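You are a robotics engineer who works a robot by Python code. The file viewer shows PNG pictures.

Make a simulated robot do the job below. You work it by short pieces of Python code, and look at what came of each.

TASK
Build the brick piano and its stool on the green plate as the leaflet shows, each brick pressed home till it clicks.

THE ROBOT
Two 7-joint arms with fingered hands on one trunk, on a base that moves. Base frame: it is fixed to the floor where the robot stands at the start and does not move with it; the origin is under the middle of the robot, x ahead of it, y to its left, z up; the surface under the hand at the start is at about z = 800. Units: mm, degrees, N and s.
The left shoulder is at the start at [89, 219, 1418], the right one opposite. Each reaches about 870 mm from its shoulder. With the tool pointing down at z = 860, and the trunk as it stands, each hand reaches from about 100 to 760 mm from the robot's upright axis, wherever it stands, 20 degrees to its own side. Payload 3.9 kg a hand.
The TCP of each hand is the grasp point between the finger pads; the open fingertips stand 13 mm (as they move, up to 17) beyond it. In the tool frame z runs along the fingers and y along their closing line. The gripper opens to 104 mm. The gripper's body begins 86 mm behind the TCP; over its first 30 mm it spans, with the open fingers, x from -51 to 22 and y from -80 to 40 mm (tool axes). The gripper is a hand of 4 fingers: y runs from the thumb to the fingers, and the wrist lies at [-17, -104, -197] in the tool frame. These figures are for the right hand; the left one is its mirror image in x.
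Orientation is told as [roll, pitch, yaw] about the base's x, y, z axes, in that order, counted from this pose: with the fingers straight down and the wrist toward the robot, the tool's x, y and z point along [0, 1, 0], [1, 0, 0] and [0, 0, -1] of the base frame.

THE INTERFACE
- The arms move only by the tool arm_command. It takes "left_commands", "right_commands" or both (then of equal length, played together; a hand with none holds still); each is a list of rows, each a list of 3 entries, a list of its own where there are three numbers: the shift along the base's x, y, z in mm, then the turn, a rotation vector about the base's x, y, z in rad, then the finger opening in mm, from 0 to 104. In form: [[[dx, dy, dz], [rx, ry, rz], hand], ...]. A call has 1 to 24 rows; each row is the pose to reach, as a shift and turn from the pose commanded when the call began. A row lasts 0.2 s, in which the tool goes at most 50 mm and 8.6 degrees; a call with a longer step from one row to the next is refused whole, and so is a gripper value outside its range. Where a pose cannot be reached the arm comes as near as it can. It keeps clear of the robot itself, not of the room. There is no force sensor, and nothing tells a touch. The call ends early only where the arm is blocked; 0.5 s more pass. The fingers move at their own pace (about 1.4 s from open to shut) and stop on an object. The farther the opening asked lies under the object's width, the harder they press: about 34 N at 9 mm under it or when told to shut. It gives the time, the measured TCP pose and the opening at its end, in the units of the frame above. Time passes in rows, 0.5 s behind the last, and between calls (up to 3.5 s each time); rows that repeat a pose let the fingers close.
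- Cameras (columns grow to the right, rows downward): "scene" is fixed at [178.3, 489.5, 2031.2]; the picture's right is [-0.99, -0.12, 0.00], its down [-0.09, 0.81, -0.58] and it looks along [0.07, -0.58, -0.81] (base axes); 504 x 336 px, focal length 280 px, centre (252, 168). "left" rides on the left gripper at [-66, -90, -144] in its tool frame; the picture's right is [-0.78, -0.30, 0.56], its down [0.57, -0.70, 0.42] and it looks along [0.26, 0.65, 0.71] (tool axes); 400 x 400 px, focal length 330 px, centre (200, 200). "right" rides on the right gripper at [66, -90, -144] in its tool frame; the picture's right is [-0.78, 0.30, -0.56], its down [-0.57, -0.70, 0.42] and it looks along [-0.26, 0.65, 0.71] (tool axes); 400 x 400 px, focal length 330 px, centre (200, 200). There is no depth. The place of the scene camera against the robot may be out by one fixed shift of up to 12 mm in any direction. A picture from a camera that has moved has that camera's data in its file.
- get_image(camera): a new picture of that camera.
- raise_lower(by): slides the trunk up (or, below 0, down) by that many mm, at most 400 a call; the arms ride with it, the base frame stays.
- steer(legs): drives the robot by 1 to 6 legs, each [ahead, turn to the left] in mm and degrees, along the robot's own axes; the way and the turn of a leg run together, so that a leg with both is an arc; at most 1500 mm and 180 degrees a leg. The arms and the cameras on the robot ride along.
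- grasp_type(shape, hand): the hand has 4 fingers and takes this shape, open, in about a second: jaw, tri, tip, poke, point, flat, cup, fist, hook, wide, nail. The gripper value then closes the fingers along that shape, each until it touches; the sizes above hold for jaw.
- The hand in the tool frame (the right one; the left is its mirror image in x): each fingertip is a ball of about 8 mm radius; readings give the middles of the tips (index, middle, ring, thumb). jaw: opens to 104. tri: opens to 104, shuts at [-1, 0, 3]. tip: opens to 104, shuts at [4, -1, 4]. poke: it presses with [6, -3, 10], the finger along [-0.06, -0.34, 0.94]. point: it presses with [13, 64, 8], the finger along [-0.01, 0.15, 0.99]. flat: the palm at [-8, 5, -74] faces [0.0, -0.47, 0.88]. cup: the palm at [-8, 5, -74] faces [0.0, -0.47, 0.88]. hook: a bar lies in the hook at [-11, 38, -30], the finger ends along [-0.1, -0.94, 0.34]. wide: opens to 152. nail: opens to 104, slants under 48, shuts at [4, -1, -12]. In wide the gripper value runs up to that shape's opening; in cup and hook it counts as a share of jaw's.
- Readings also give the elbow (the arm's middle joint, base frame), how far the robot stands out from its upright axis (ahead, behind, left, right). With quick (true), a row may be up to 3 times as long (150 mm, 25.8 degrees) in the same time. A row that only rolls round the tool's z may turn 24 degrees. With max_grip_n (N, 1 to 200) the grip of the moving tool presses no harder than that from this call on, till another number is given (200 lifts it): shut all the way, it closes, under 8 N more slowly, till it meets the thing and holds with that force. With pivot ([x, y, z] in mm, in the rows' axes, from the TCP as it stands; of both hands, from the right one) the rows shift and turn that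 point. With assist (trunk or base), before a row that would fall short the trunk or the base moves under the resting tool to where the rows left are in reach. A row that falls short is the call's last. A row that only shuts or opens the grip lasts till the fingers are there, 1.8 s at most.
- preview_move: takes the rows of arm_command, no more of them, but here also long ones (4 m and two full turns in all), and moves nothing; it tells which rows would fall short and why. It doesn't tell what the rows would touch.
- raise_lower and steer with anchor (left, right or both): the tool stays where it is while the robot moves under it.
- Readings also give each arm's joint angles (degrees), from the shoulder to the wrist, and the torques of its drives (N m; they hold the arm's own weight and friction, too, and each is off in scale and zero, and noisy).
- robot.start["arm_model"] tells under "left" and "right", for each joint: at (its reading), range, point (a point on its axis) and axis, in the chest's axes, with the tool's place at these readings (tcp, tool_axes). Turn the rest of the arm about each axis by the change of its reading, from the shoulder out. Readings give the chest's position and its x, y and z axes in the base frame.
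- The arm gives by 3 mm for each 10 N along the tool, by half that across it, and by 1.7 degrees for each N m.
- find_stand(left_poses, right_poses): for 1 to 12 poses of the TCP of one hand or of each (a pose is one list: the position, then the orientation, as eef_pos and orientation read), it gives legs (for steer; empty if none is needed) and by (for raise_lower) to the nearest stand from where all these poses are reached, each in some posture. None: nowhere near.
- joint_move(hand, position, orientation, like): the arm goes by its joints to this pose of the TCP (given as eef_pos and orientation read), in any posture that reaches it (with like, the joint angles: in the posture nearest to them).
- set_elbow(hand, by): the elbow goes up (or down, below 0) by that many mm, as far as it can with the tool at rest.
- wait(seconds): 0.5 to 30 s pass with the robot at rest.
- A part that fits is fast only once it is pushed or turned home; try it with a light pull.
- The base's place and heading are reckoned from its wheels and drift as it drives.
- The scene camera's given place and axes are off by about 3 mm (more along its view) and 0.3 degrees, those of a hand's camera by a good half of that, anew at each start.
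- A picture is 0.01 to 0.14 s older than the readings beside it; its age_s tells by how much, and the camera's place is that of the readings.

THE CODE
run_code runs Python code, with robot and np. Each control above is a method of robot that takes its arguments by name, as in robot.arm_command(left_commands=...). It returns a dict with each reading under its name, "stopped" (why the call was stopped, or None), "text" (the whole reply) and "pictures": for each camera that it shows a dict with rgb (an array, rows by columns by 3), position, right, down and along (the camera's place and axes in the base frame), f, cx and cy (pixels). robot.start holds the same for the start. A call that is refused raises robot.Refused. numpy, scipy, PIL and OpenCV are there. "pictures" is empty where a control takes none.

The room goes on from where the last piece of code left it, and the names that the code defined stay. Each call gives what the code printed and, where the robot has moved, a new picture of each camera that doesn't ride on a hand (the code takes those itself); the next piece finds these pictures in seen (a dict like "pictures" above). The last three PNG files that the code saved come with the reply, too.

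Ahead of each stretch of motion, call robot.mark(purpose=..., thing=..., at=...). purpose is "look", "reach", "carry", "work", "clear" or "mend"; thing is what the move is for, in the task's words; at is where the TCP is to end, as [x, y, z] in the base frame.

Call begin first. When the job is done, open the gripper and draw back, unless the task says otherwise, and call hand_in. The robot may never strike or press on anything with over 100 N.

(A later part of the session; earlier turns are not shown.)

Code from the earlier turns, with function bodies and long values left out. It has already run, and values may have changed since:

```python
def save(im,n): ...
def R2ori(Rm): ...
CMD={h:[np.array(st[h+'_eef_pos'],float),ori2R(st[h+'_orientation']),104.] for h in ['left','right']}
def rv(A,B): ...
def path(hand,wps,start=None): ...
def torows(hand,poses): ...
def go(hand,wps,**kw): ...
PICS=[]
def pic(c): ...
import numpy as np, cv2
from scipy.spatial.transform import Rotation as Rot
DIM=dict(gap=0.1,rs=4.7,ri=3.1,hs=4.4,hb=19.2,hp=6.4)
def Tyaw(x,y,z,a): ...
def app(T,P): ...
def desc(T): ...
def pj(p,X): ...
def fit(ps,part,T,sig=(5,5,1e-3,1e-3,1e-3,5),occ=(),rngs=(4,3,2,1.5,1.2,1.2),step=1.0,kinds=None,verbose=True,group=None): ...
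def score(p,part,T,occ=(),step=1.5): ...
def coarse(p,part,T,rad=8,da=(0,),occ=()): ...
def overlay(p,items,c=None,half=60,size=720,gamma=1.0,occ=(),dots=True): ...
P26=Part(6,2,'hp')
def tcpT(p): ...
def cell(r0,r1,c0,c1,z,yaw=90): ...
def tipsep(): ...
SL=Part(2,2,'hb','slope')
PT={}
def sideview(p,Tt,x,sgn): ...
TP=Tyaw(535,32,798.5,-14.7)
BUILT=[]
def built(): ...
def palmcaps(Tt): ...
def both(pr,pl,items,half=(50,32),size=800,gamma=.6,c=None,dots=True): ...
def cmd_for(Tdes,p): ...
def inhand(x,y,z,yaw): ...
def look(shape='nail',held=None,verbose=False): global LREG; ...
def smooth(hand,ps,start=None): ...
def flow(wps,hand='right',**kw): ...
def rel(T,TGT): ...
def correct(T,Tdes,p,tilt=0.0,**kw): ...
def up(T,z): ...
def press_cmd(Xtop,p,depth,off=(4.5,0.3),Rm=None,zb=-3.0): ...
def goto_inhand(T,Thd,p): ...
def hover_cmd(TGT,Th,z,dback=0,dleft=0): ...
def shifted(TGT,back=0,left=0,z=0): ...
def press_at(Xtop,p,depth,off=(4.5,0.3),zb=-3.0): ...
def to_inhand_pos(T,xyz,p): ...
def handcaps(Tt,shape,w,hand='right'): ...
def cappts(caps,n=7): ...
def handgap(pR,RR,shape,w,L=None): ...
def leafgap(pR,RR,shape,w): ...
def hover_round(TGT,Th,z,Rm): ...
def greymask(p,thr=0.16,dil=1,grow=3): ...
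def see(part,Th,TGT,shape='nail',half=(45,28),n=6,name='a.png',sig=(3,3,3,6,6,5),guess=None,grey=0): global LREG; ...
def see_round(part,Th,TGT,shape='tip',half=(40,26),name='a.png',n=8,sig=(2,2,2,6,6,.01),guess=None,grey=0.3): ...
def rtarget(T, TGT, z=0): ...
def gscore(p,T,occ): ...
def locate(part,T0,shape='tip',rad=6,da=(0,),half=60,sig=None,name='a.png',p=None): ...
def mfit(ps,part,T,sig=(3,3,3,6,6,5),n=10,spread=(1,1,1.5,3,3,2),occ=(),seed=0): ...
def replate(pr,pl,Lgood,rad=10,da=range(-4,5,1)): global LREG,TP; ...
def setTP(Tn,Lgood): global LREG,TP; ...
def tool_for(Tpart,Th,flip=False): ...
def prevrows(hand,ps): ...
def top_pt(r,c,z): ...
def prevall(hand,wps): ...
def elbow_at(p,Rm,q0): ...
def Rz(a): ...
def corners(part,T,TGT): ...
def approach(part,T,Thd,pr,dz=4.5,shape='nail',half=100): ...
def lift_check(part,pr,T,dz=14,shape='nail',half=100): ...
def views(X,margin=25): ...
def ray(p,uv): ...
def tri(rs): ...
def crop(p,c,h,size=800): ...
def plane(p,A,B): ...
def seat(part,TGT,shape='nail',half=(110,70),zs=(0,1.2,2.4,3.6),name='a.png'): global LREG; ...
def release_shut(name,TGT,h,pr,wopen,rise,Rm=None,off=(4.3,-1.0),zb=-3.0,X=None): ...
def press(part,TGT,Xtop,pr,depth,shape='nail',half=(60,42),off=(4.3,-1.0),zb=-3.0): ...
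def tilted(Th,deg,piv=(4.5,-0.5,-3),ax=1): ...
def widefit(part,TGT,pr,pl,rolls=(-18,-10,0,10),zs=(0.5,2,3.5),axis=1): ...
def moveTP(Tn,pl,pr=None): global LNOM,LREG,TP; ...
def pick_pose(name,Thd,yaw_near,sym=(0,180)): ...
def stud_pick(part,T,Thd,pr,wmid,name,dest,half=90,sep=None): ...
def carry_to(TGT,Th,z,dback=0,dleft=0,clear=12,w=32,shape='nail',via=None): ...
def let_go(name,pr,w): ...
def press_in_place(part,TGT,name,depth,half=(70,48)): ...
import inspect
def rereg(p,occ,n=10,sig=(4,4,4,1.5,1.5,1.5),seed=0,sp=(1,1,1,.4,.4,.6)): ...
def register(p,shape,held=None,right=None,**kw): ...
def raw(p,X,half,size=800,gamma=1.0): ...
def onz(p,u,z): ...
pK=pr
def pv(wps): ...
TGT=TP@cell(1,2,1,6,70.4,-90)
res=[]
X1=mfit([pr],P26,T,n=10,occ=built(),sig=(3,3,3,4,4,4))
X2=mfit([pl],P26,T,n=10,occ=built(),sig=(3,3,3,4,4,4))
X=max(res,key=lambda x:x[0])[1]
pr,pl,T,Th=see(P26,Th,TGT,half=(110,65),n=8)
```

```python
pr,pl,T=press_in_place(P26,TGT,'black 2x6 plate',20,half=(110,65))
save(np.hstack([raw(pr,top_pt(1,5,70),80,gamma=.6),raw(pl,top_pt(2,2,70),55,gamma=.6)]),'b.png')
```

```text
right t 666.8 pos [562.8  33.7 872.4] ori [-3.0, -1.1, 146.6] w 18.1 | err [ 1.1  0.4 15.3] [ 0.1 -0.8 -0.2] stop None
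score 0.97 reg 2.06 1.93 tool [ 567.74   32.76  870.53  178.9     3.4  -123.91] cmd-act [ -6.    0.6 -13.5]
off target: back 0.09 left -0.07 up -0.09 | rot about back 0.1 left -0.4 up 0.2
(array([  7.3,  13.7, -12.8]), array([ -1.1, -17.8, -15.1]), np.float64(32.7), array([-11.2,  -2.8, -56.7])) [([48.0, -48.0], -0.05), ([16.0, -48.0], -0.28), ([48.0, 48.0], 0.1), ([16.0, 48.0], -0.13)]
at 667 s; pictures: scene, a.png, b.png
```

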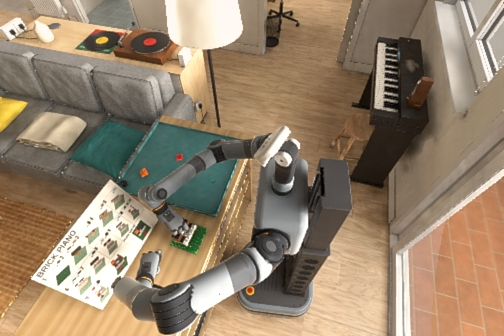

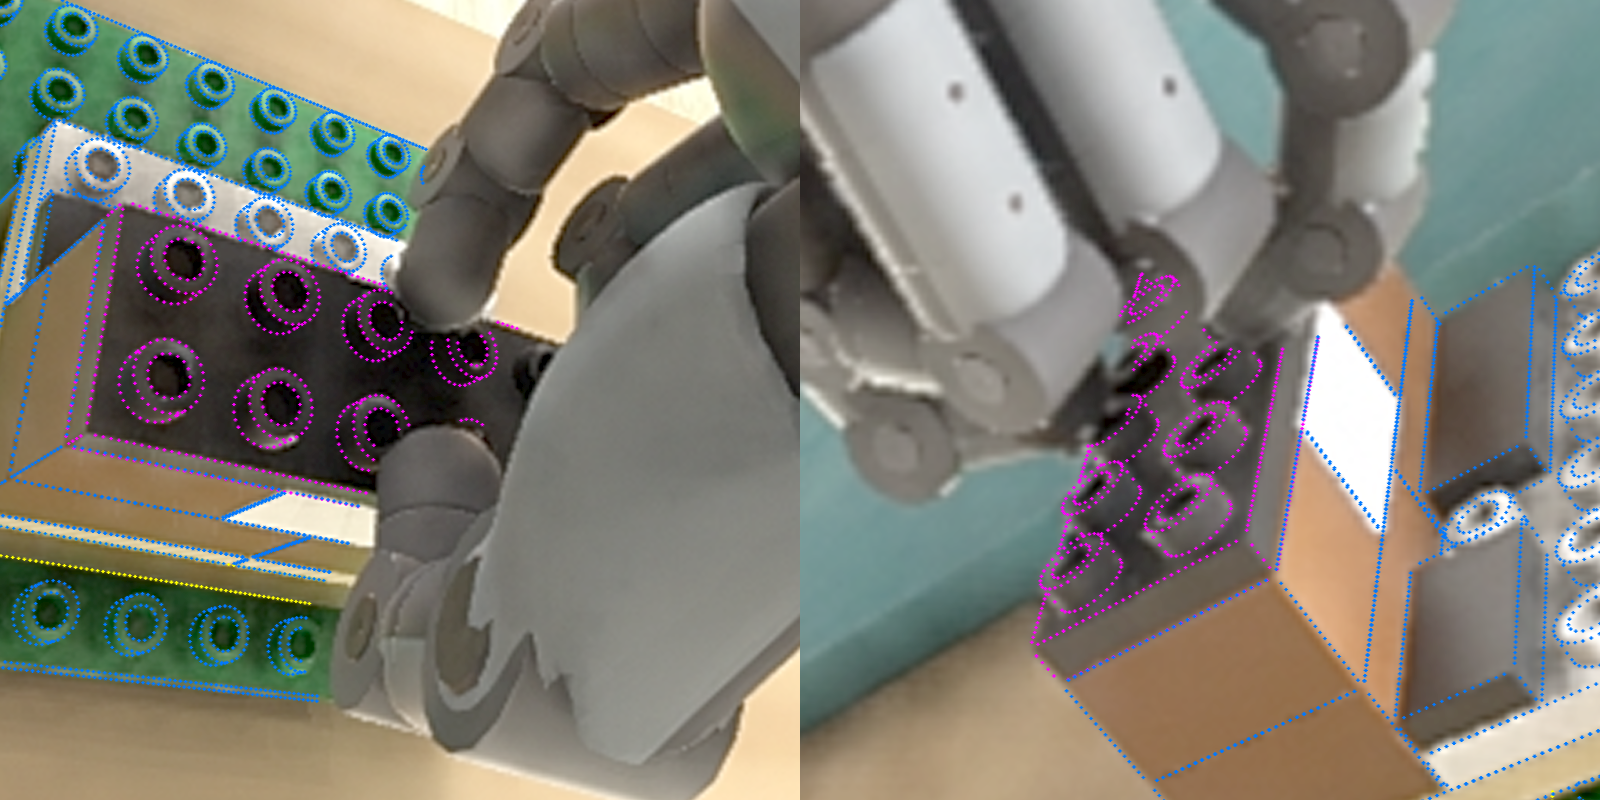

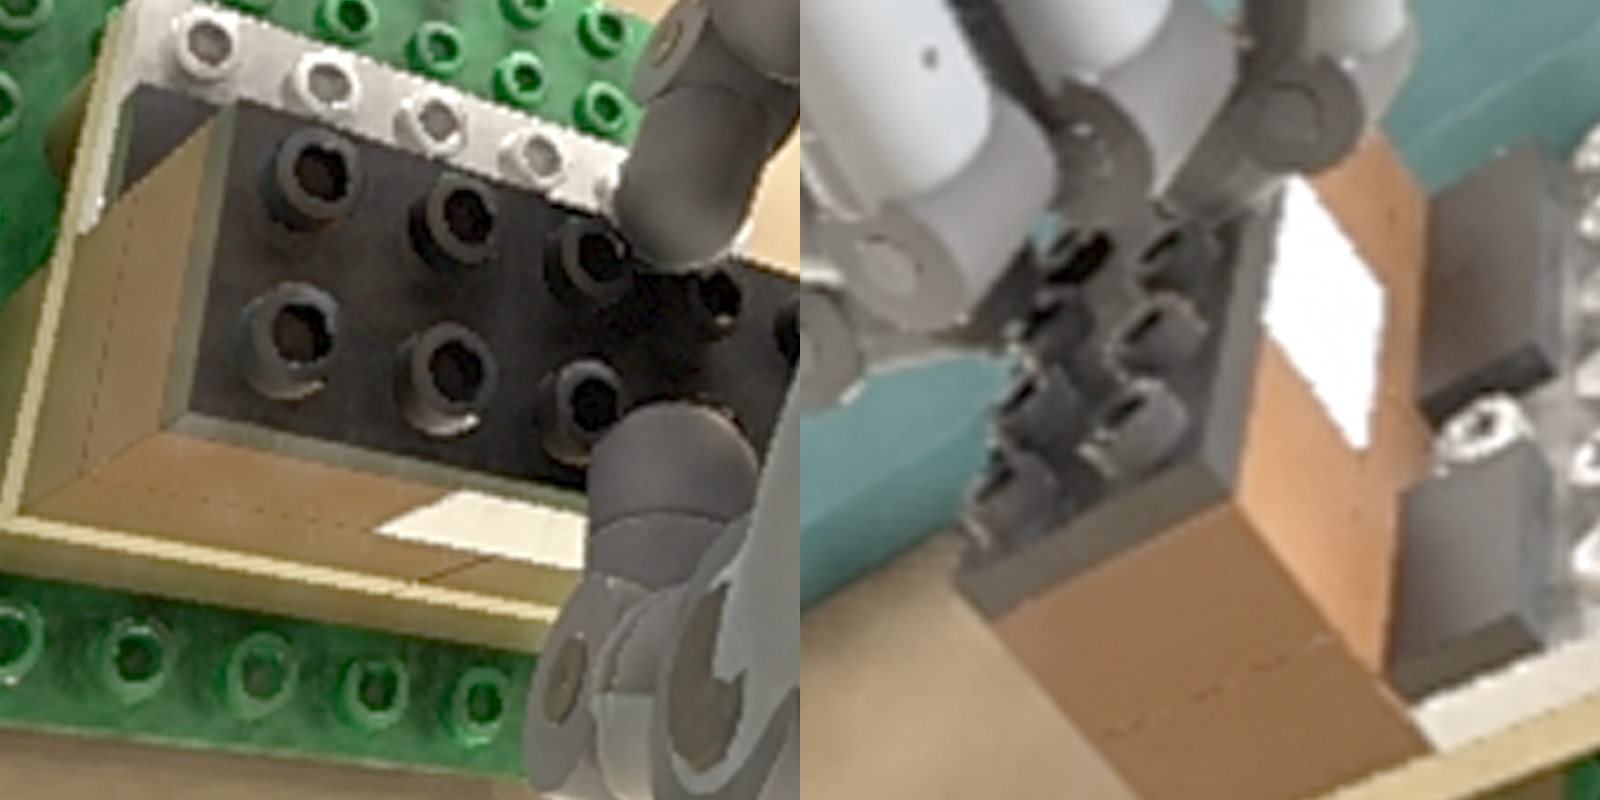

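```python
BUILT.append((P26,cell(1,2,1,6,70.4,90)))
prH=pr
X=np.array([847,-281,815.]); V=views(X,15); print(V[:12])
print(SL.__dict__.keys(), SL.h, SL.nx, SL.ny)
ids=[v[1] for v in V[:8]]
byid={q['id']:q for q in PICS}
ims=[raw(byid[i],X,28,size=400) for i in ids]
while len(ims)<8: ims.append(np.zeros_like(ims[0]))
save(np.vstack([np.hstack(ims[:4]),np.hstack(ims[4:8])]),'a.png')
```

```text
[(257, 125, [57.0, 29.0], [686.0, -405.0, 973.0]), (263, 126, [54.0, 46.0], [687.0, -403.0, 985.0]), (270, 124, [47.0, 66.0], [691.0, -401.0, 1000.0]), (427, 22, [288.0, 69.0], [484.0, -117.0, 967.0]), (428, 23, [286.0, 70.0], [482.0, -118.0, 968.0]), (438, 24, [276.0, 81.0], [481.0, -116.0, 990.0]), (438, 25, [276.0, 81.0], [481.0, -116.0, 990.0]), (438, 27, [276.0, 81.0], [481.0, -116.0, 990.0]), (447, 21, [281.0, 108.0], [472.0, -132.0, 1007.0]), (465, 32, [239.0, 100.0], [468.0, -137.0, 1044.0]), (503, 7, [356.0, 120.0], [416.0, -493.0, 967.0]), (503, 8, [356.0, 120.0], [416.0, -493.0, 967.0])]
dict_keys(['nx', 'ny', 'hk', 'kind', 'st']) 19.2 2 2
at 667 s; pictures: a.png
```

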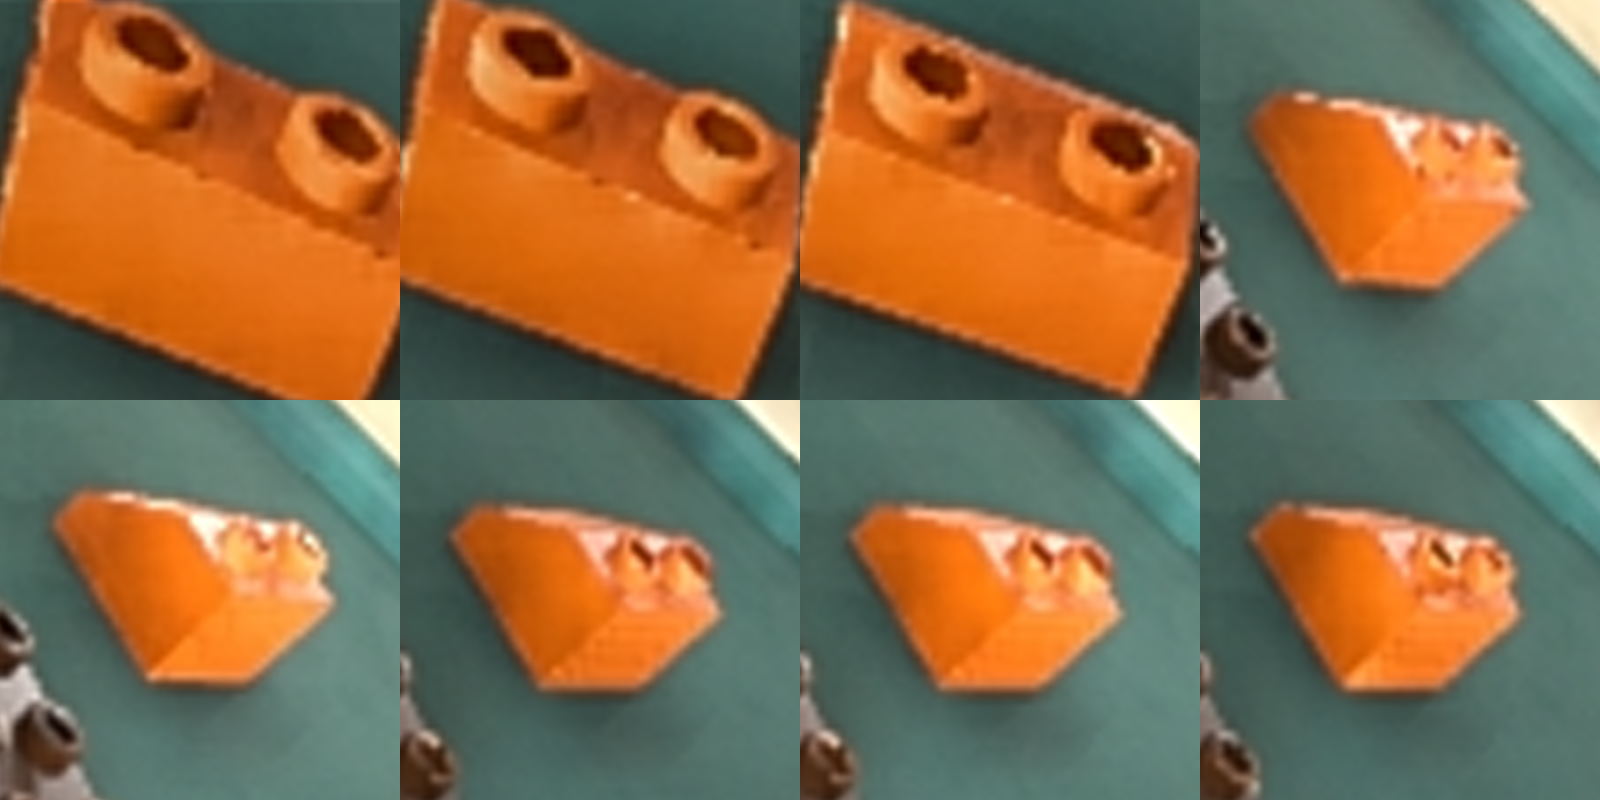

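```python
qs=[byid[i] for i in (124,126,22,24)]+[pK]
for q in qs: q['mask']=np.zeros((400,400),bool) if q is not pK else q['mask']
best=None
for yaw in (-150,-140,-130):
    T0=coarse(qs[0],SL,Tyaw(847,-281,806,yaw),8,(-4,0,4))
    T1=fit(qs,SL,T0,sig=(5,5,.5,.01,.01,6)); s=sum(score(q,SL,T1,(),1.0) for q in qs); print(s)
    if best is None or s>best[0]: best=(s,T1)
To=best[1]; PT['or']=(SL,To)
save(np.hstack([overlay(q,[(SL,To)],c=pj(q,app(To,[0,0,10])),half=h,size=500) for q,h in zip((qs[0],qs[2],qs[4]),(40,28,25))]),'a.png')
```

```text
fit [ 850.9  -277.05  806.25   -0.      0.   -137.21] sd [0.14 0.11 0.14 0.01 0.01 0.33] n 1504 inl 0.68
2.718993743185744
fit [ 850.91 -277.04  806.24   -0.      0.   -137.14] sd [0.14 0.11 0.14 0.01 0.01 0.33] n 1506 inl 0.68
2.717842900869075
fit [ 850.91 -277.03  806.24   -0.      0.   -137.13] sd [0.14 0.11 0.14 0.01 0.01 0.33] n 1506 inl 0.67
2.7153261718283694
at 667 s; pictures: a.png
```

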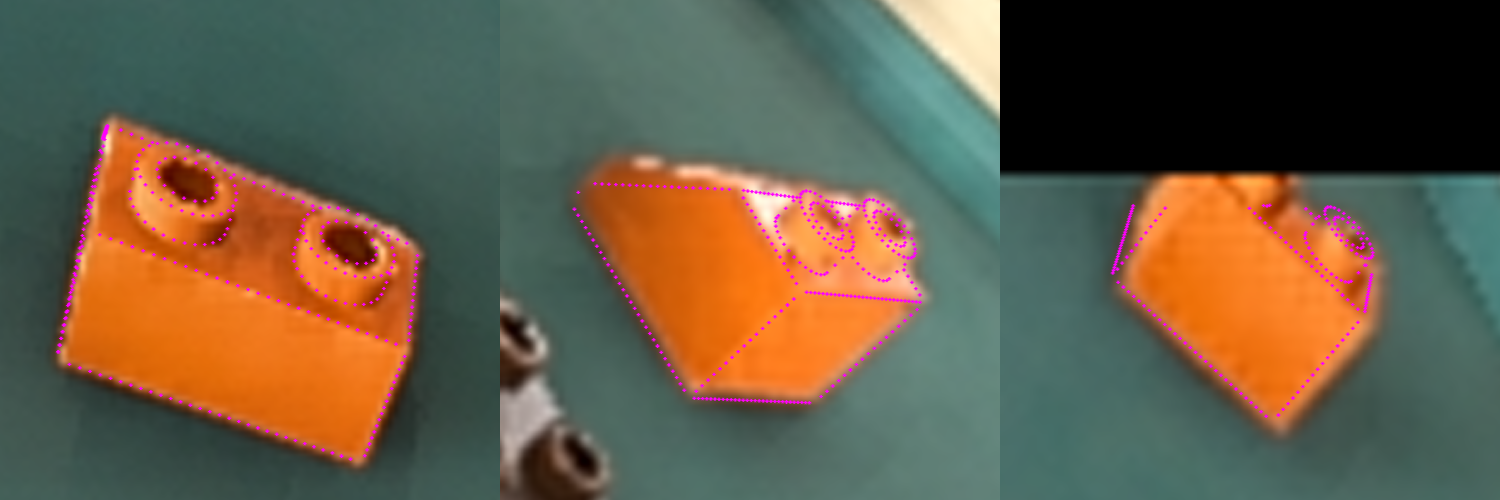

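```python
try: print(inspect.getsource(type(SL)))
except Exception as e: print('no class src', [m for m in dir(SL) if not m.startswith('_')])
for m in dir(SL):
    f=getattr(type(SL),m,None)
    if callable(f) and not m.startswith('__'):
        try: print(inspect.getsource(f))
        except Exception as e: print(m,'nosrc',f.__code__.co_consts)
seen_=set()
for q in PICS:
    if q['cam']=='right' and 'tips' in q:
        t=np.array(q['tips'])
        s=np.linalg.norm(t[0]-t[3]); key=(round(s/3),round(t[0][2]/4))
        if key in seen_: continue
        seen_.add(key); print(q['id'],round(q['cmd'][2],1),t[0].round(1),t[3].round(1),round(s,1),round(np.degrees(np.arctan2(t[0][0]-t[3][0],t[0][1]-t[3][1])),1))
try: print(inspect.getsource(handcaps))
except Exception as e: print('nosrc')
```

```text
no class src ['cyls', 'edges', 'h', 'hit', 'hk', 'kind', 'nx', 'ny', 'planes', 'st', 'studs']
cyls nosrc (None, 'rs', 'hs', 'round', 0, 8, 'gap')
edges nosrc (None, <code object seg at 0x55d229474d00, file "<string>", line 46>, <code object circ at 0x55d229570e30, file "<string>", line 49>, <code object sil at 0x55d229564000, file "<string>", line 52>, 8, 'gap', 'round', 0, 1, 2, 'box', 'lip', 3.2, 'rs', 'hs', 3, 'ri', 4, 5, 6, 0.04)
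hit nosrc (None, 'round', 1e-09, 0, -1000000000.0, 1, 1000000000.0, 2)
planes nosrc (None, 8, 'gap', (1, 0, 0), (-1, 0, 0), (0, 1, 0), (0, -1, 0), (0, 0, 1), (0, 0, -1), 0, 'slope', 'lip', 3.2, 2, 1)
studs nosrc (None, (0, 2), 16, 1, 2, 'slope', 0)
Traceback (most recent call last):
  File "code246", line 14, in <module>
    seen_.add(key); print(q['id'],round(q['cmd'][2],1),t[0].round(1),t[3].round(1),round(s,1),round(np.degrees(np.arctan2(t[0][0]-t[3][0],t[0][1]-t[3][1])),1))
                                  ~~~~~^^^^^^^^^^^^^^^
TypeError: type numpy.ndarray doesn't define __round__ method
at 667 s; pictures: none, as the robot has not moved
```

```python
seen_=set()
for q in PICS:
    if q['cam']=='right' and 'tips' in q and q['tips'] is not None:
        t=np.array(q['tips'])
        s=np.linalg.norm(t[0]-t[3]); key=(round(s/3),round(t[0][2]/4))
        if key in seen_: continue
        seen_.add(key); print(q['id'],t[0].round(1),t[3].round(1),t[1].round(),round(s,1),round(np.degrees(np.arctan2(t[0][0]-t[3][0],t[0][1]-t[3][1])),1))
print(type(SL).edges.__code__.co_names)
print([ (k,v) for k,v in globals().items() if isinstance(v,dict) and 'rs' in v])
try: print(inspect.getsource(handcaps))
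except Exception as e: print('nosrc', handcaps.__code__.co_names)
```

```text
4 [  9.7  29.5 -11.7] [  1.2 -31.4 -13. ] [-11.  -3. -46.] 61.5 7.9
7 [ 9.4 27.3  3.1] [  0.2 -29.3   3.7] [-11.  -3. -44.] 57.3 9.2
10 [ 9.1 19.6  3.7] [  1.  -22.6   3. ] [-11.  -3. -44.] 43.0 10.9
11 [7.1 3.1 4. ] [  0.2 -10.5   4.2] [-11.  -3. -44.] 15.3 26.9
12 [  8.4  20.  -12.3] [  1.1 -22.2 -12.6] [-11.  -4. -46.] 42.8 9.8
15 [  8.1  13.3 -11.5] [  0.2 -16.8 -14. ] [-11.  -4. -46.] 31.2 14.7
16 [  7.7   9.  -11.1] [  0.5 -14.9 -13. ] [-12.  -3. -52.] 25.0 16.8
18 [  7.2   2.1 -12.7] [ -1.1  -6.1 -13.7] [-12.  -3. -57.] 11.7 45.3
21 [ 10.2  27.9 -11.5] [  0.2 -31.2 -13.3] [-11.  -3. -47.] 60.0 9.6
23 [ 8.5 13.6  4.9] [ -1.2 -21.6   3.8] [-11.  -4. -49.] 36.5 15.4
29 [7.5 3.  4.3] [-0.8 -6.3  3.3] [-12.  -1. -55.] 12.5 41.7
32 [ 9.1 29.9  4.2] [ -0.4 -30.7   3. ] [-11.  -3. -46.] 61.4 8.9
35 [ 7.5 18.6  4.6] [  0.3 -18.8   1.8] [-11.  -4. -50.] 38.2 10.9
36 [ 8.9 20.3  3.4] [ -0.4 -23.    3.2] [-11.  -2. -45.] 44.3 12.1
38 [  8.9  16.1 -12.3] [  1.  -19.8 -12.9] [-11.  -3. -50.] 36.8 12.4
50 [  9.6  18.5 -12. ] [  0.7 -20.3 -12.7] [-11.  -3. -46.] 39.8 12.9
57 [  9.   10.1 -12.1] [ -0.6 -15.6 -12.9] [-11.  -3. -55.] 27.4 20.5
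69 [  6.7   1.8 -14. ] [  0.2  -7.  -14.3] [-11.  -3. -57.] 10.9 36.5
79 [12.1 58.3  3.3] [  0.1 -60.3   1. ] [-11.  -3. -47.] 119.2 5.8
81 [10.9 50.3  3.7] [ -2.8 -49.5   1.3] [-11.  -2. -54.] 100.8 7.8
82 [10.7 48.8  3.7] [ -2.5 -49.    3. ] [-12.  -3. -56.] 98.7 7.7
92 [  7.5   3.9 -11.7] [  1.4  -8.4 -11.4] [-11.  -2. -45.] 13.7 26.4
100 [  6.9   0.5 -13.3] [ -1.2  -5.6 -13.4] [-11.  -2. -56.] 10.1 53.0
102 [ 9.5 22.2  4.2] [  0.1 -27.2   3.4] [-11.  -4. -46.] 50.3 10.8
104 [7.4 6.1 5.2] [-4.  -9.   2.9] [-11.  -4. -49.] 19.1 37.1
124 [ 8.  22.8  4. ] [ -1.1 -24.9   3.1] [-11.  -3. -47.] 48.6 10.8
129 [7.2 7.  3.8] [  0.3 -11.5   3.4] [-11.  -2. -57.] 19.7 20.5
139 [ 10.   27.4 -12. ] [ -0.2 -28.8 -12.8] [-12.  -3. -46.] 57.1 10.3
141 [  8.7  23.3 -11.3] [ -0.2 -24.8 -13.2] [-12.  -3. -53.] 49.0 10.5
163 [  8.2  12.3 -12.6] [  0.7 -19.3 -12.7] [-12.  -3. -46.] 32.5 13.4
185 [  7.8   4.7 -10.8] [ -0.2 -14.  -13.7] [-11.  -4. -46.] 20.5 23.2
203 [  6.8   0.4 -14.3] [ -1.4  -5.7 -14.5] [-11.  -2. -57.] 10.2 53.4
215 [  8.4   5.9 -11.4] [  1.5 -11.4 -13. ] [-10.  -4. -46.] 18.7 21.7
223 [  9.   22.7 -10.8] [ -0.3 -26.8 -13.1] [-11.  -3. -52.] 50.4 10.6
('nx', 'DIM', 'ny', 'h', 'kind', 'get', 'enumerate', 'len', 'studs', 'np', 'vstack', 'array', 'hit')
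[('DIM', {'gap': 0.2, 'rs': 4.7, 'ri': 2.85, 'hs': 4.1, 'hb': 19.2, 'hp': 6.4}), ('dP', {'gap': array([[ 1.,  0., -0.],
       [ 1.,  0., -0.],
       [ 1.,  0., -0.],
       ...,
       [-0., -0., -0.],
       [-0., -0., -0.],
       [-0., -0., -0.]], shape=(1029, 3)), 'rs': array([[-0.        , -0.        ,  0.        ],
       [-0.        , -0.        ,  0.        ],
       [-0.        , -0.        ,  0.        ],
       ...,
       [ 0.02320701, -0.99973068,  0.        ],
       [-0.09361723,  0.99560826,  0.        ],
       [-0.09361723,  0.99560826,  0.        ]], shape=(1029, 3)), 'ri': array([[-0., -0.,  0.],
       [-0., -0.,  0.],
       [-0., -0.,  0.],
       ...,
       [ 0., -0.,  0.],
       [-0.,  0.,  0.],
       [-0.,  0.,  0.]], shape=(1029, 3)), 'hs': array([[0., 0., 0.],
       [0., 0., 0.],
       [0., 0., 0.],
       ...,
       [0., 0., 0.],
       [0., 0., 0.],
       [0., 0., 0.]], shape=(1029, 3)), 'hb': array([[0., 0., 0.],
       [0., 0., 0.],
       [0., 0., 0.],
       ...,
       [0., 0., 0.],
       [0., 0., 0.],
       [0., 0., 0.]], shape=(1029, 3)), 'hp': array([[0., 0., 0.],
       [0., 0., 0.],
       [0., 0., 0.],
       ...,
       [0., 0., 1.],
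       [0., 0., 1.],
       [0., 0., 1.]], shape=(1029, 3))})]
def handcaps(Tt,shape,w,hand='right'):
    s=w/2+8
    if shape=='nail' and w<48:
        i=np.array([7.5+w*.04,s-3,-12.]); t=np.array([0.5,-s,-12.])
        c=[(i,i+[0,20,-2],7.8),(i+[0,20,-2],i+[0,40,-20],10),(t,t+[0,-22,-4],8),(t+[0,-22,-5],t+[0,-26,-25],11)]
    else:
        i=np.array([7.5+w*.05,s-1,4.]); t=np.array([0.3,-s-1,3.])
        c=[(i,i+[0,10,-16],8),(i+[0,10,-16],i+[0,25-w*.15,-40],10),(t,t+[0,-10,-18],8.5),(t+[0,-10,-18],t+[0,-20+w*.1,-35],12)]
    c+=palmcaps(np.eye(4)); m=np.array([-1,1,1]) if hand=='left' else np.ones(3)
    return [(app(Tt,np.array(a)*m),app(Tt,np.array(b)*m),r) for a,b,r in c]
at 667 s; pictures: none, as the robot has not moved
```

```python
for lip in (3.2,5,6.4,7.5):
    DIM['lip']=lip; print(lip,[round(float(score(q,SL,To,(),1.0)),2) for q in qs])
DIM['lip']=6.4
To=fit(qs,SL,To,sig=(5,5,.5,.01,.01,6)); PT['or']=(SL,To)
save(np.hstack([overlay(q,[(SL,To)],c=pj(q,app(To,[0,0,10])),half=h,size=500) for q,h in zip((qs[0],qs[2],qs[3]),(40,28,28))]),'a.png')
def side_grip(cpart,yaw,lean,ct=(4,-1.1,3.6)):
    A=inhand(0,0,0,yaw); A[:3,3]=np.array(ct)-A[:3,:3]@cpart
    return tilted(A,lean,piv=ct,ax=1)
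TGT=TP@cell(1,2,1,2,76.8,0)
p0,Rc0,_=CMD['right']
for lean in (0,5,8,11):
    Thd=side_grip([2,0,12.5],169.2,lean)
    pg,Rg=tool_for(To,Thd); pp,Rp=tool_for(TGT,Thd)
    Rm=Rot.from_rotvec(np.radians([0,0,-100])).as_matrix()@Rc0
    Rm2=Rot.from_rotvec(rv(Rg,Rp)/2).as_matrix()@Rg
    print(lean,pg.round(),R2ori(Rg).round(1),pp.round(),R2ori(Rp).round(1),handgap(pp+[-4,0,14],Rp,'tip',44)[0],handgap(pp+[-4,0,0],Rp,'tip',44)[0],leafgap(pp,Rp,'tip',40),leafgap(pg,Rg,'tip',44))
    print(pv([(p0+[0,0,50],Rc0),([640,-200,910],Rm),(pg+[0,0,45],Rg),(pg,Rg),(pg+[0,0,30],Rg),([640,-200,910],Rm2),(pp+[0,0,25],Rp),(pp+[0,0,-18],Rp)]))
```

```text
3.2 [0.62, 0.65, 0.48, 0.54, 0.43]
5 [0.62, 0.65, 0.49, 0.56, 0.43]
6.4 [0.62, 0.65, 0.54, 0.58, 0.43]
7.5 [0.62, 0.67, 0.56, 0.53, 0.43]
fit [ 850.86 -277.08  806.35    0.      0.   -137.14] sd [0.14 0.11 0.13 0.01 0.01 0.32] n 1594 inl 0.67
0 [ 847. -281.  822.] [  0.    0.  -57.9] [581.  59. 891.] [ 0.   0.  65.4] 30.5 28.3 135.9 103.5
right hand would fall short: row 3, 4, 5, 6 (row 3: joint 6 at its end (1 is at the shoulder); short by 132.0 mm and 148.0 degrees; another posture of the arm reaches the last pose; with assist the robot looks for a place from which the rows are in reach)
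5 [ 846. -282.  822.] [  4.9   0.9 -57.9] [581.  59. 891.] [ 4.9  0.9 65.4] 29.7 27.7 130.3 114.0
right hand would fall short: row 3, 4, 5, 6 (row 3: joint 6 at its end (1 is at the shoulder); short by 124.0 mm and 139.0 degrees; another posture of the arm reaches the last pose; with assist the robot looks for a place from which the rows are in reach)
8 [ 846. -282.  822.] [  7.9   1.5 -57.8] [581.  59. 891.] [ 7.9  1.5 65.5] 29.4 27.4 126.1 116.4
right hand would fall short: row 3, 4, 5, 6 (row 3: joint 6 at its end (1 is at the shoulder); short by 117.0 mm and 131.0 degrees; another posture of the arm reaches the last pose; with assist the robot looks for a place from which the rows are in reach)
11 [ 846. -282.  822.] [ 10.8   2.  -57.7] [582.  59. 891.] [10.8  2.  65.6] 29.0 27.2 121.9 119.5
right hand would fall short: row 3, 4, 5, 6 (row 3: joint 7 at its end (1 is at the shoulder); short by 99.0 mm and 110.0 degrees; another posture of the arm reaches the last pose; with assist the robot looks for a place from which the rows are in reach)
at 669 s; pictures: scene, a.png
```

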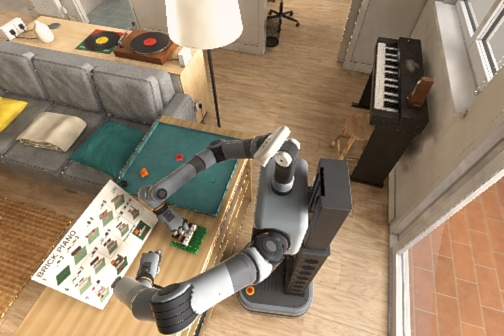

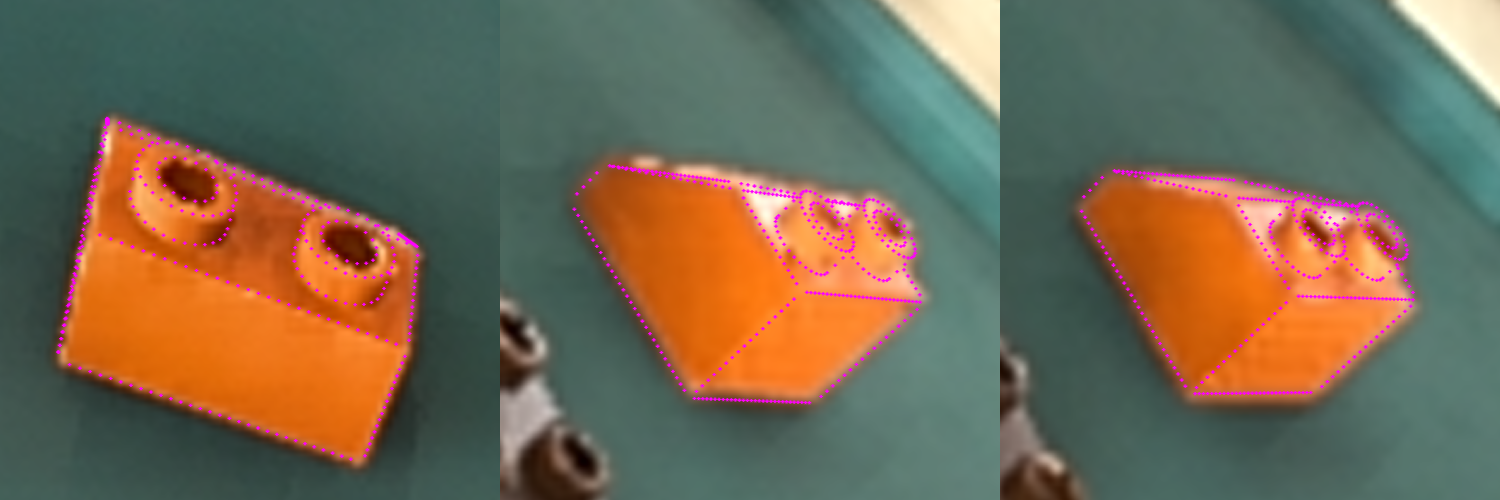

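```python
def pv(wps,w=20):
    rows=torows('right',[(np.array(a,float),b,w) for a,b in wps]); prev_=np.zeros(3)
    for r in rows:
        v=np.array(r[1],float); n=np.linalg.norm(v)
        if n>1e-6:
            v2=v*(1-2*np.pi/n)
            if np.linalg.norm(v2-prev_)<np.linalg.norm(v-prev_): v=v2
        r[1]=[float(x) for x in v]; prev_=v
    return robot.preview_move(right_commands=rows)['text'].split('\n')[0][:320]
for lean in (0,6,10):
    Thd=side_grip([2,0,12.5],169.2,lean)
    pg,Rg=tool_for(To,Thd); pp,Rp=tool_for(TGT,Thd)
    Rz_=lambda a: Rot.from_rotvec(np.radians([0,0,a])).as_matrix()
    Rm2=Rot.from_rotvec(rv(Rg,Rp)/2).as_matrix()@Rg
    print(lean,pv([(p0+[0,0,50],Rc0),([590,-100,915],Rz_(-60)@Rc0),([660,-220,915],Rz_(-130)@Rc0),([740,-260,900],Rz_(-170)@Rc0),(pg+[0,0,45],Rg),(pg,Rg),(pg+[0,0,30],Rg),([660,-200,910],Rm2),(pp+[0,0,25],Rp),(pp+[0,0,-18],Rp)]))
```

```text
0 every row is in reach
6 every row is in reach
10 every row is in reach
at 672 s; pictures: scene
```

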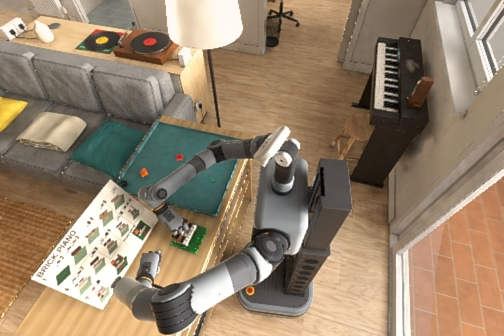

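```python
Thd=side_grip([2,0,12.5],169.2,5)
pg,Rg=tool_for(To,Thd)
let_go('black 2x6 plate',prH,24)
p0,Rc0,_=CMD['right']; p0=p0.copy()
flow([dict(p=p0+[0,0,14],v=7),dict(p=p0+[5,-30,42],R=Rz_(-12)@Rc0,v=30),dict(p=[590,-90,925],R=Rz_(-45)@Rc0)])
pr=pic('right'); pl=pic('left'); register(pr,'nail'); register(pl,'nail',right=pr)
B_=BUILT.pop(); T9=TP@B_[1]
T=fit([pr,pl],P26,T9,sig=(.5,.5,3,3,3,.7),rngs=(2,1.5,1.2),occ=built()); rel(T,T9); BUILT.append(B_)
X=top_pt(2,3.5,55)
save(np.hstack([raw(pr,X,90,gamma=.7),raw(pl,X,80,gamma=.7)]),'a.png')
robot.mark(purpose='reach',thing='orange slope',at=list(pg))
LAST=robot.grasp_type(shape='tip',hand='right'); CMD['right'][2]=98
wps=[dict(p=[680,-200,912],R=Rz_(-125)@Rc0,w=60),dict(p=pg+[-25,8,48],R=Rg,w=48),dict(p=pg+[0,0,28],v=25)]
ps=path('right',wps); print(len(ps),min(leafgap(p,R_,'tip',w) for p,R_,w in ps))
flow(wps); print(LAST['right_joint angles'])
pr,T=locate(SL,To,shape='tip',rad=6,da=(-3,0,3),half=80,name='b.png')
```

```text
right t 673.1 pos [561.8  32.6 872.8] ori [-2.6, -1.5, 146.9] w 24.4 | err [ 0.1 -0.7  1.1] [-0.  -0.3  0.1] stop None
right t 675.6 pos [589.6 -90.4 925.8] ori [-2.7, -1.6, 101.7] w 23.4 | err [-0.4 -0.4  0.8] [-0.1 -0.2 -0.1] stop None
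reg right [1.71, 1.93, 0.94] [528.71  35.01 798.5   -0.3    0.22 -13.19]
reg left [1.13, 1.94] [533.65  36.55 799.     0.11  -0.12 -13.53]
fit [567.41  29.13 868.87   0.15  -0.03  76.34] sd [0.09 0.14 0.07 0.16 0.38 0.14] n 1884 inl 0.74
off target: back 0.04 left -0.03 up -0.03 | rot about back 0.0 left 0.1 up 0.1
22 82.9
right t 682.0 pos [ 846.7 -281.8  848.8] ori [4.9, 1.2, -57.8] w 47.6 | err [ 0.3 -0.1 -1.3] [0.2 0.2 0.1] stop None
[51.8, 26.7, -38.4, 56.0, 15.0, -81.8, 87.8]
fit [ 851.73 -277.05  805.48   -0.      0.   -137.65] sd [0.09 0.39 0.71 0.01 0.01 0.45] n 339 inl 0.87
score 0.68 in hand [   3.93    0.39   41.44 -179.65    4.98  169.72] (array([ 9.8, 31.5,  3.7]), array([ -0.3, -31.5,   2.7]), np.float64(63.8), array([-11.1,  -2.9, -45.7]))
at 682 s; pictures: scene, a.png, b.png
```

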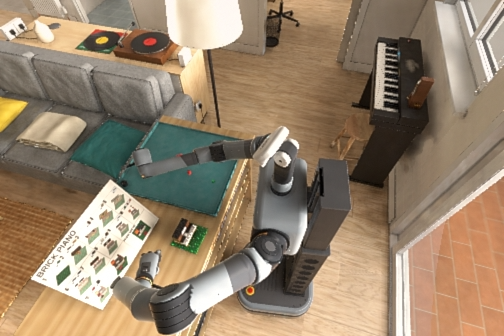

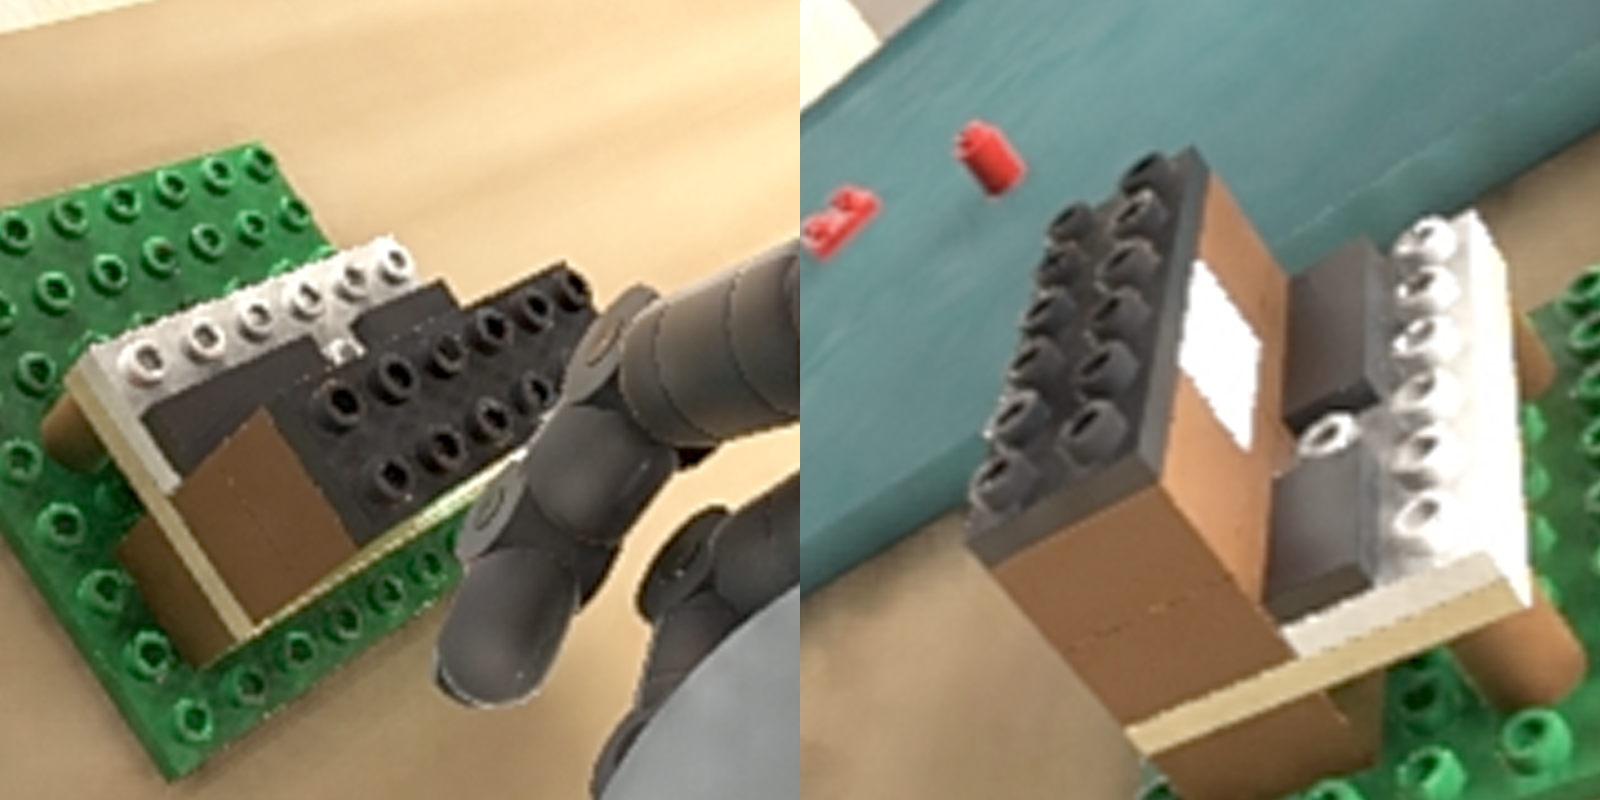

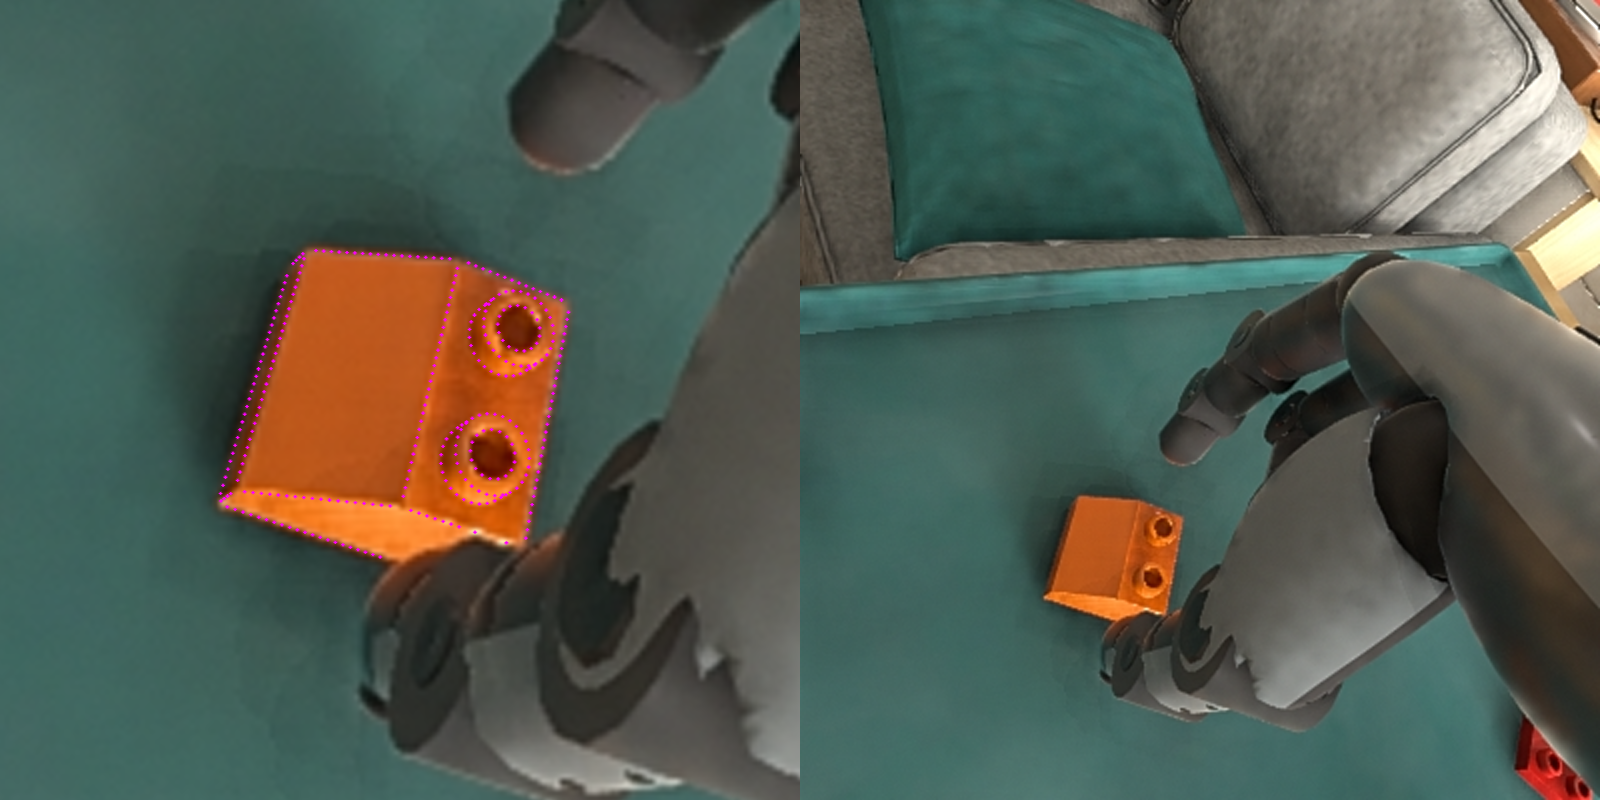

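```python
T[2,3]=805.8
pc,Rc=goto_inhand(T,Thd,pr)
go('right',[dict(p=pc+[0,0,14],R=Rc,w=44),dict(p=pc,v=8,w=41)])
pr,T=locate(SL,T,shape='tip',rad=3,da=(-1,0,1),half=70); print('want',desc(Thd))
Ta=tcpT(pr); print([app(np.linalg.inv(T)@Ta,pr['tips'][i]).round(1) for i in (0,3)])
```

```text
right t 685.1 pos [ 851.1 -282.9  824.1] ori [4.6, 0.7, -58.4] w 41.6 | err [ 3.2 -1.  -1.1] [-0.2  0.4  0. ] stop None
fit [ 851.29 -278.72  805.76   -0.      0.   -137.27] sd [0.09 0.4  0.64 0.01 0.01 0.43] n 318 inl 0.87
score 0.62 in hand [  2.14  -1.57  17.56 179.77   4.71 169.  ] (array([ 9.7, 27.3,  4.8]), array([  0.5, -28.8,   3.4]), np.float64(56.9), array([-11.1,  -2.9, -45.7]))
want [  4.89  -1.27  16.23 180.     5.   169.2 ]
[array([-0.9, 29.7, 13. ]), array([ -2.4, -27.1,  14.3])]
at 685 s; pictures: scene, a.png
```

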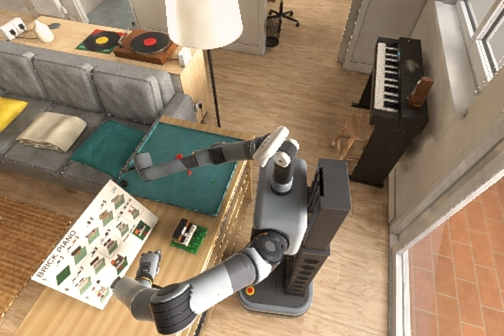

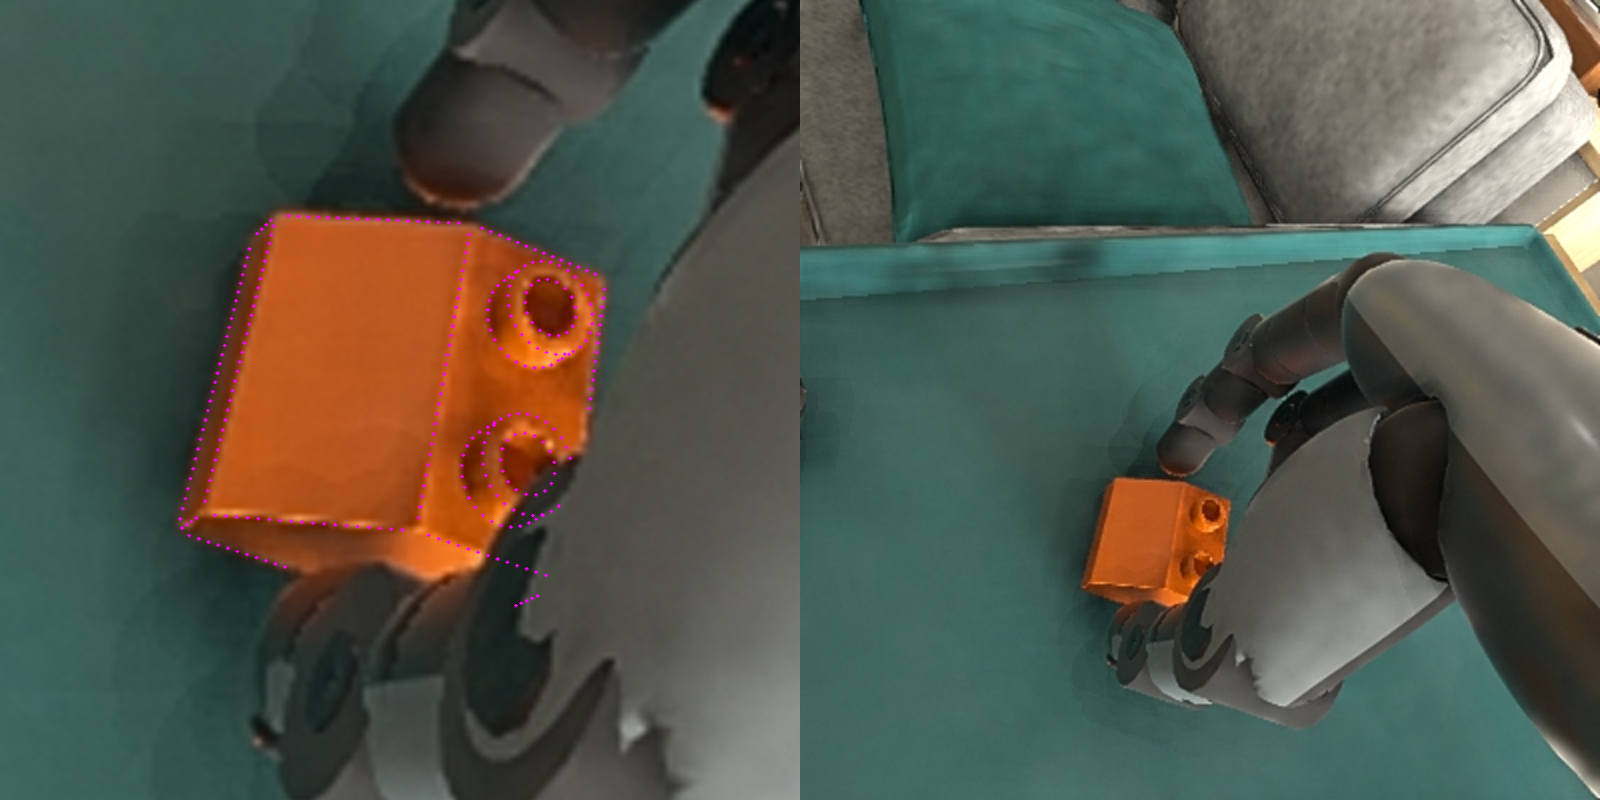

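```python
pc,Rc=goto_inhand(T,Thd,pr)
go('right',[dict(p=pc),dict(w=0),dict(n=2)],max_grip_n=14)
pr,T=locate(SL,T,shape='tip',rad=3,da=(-4,-2,0,2,4),half=70,sig=(3,3,1.5,2,2,4))
Ta=tcpT(pr); print([app(np.linalg.inv(T)@Ta,pr['tips'][i]).round(1) for i in (0,3)])
assert 44<tipsep()[2]<52
robot.mark(purpose='carry',thing='orange slope',at=list(hover_cmd(TGT,np.linalg.inv(tcpT(pr))@T,3)[0]))
pr,T,Th=lift_check(SL,pr,T,dz=14,shape='tip',half=70)
Ta=tcpT(pr); print([app(np.linalg.inv(T)@Ta,pr['tips'][i]).round(1) for i in (0,3)])
```

```text
right t 688.9 pos [ 847.4 -282.6  822.6] ori [4.6, 0.7, -58.4] w 28.6 | err [ 1.9  0.5 -1. ] [-0.2  0.4  0. ] stop None
fit [ 851.41 -280.18  805.4    -0.05    0.26 -133.61] sd [0.23 0.49 0.7  0.82 0.83 0.58] n 281 inl 0.90
score 0.62 in hand [  4.29   0.13  16.12 179.51   4.45 165.3 ] (array([ 9.1, 22. ,  4.4]), array([ -1.1, -21.1,   1.5]), np.float64(44.4), array([-11.2,  -2.7, -52.3]))
[array([ 1.8, 22.3, 11.8]), array([  1. , -22. ,  14.4])]
right t 689.8 pos [ 846.1 -283.2  838.1] ori [4.7, 0.6, -58.3] w 28.6 | err [ 0.6 -0.1  0.5] [-0.2  0.2  0.1] stop None
fit [ 849.98 -279.81  820.28   -0.28    0.31 -133.43] sd [0.26 0.54 0.79 0.88 0.89 0.59] n 280 inl 0.92
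score 0.61 in hand [  4.22   0.14  16.26 179.17   4.39 165.04] (array([ 9.1, 22. ,  4.4]), array([ -1.1, -21.1,   1.5]), np.float64(44.4), array([-11.1,  -2.3, -57.6]))
[array([ 1.8, 22.2, 12.1]), array([  0.8, -22.1,  14.4])]
at 690 s; pictures: scene, a.png
```

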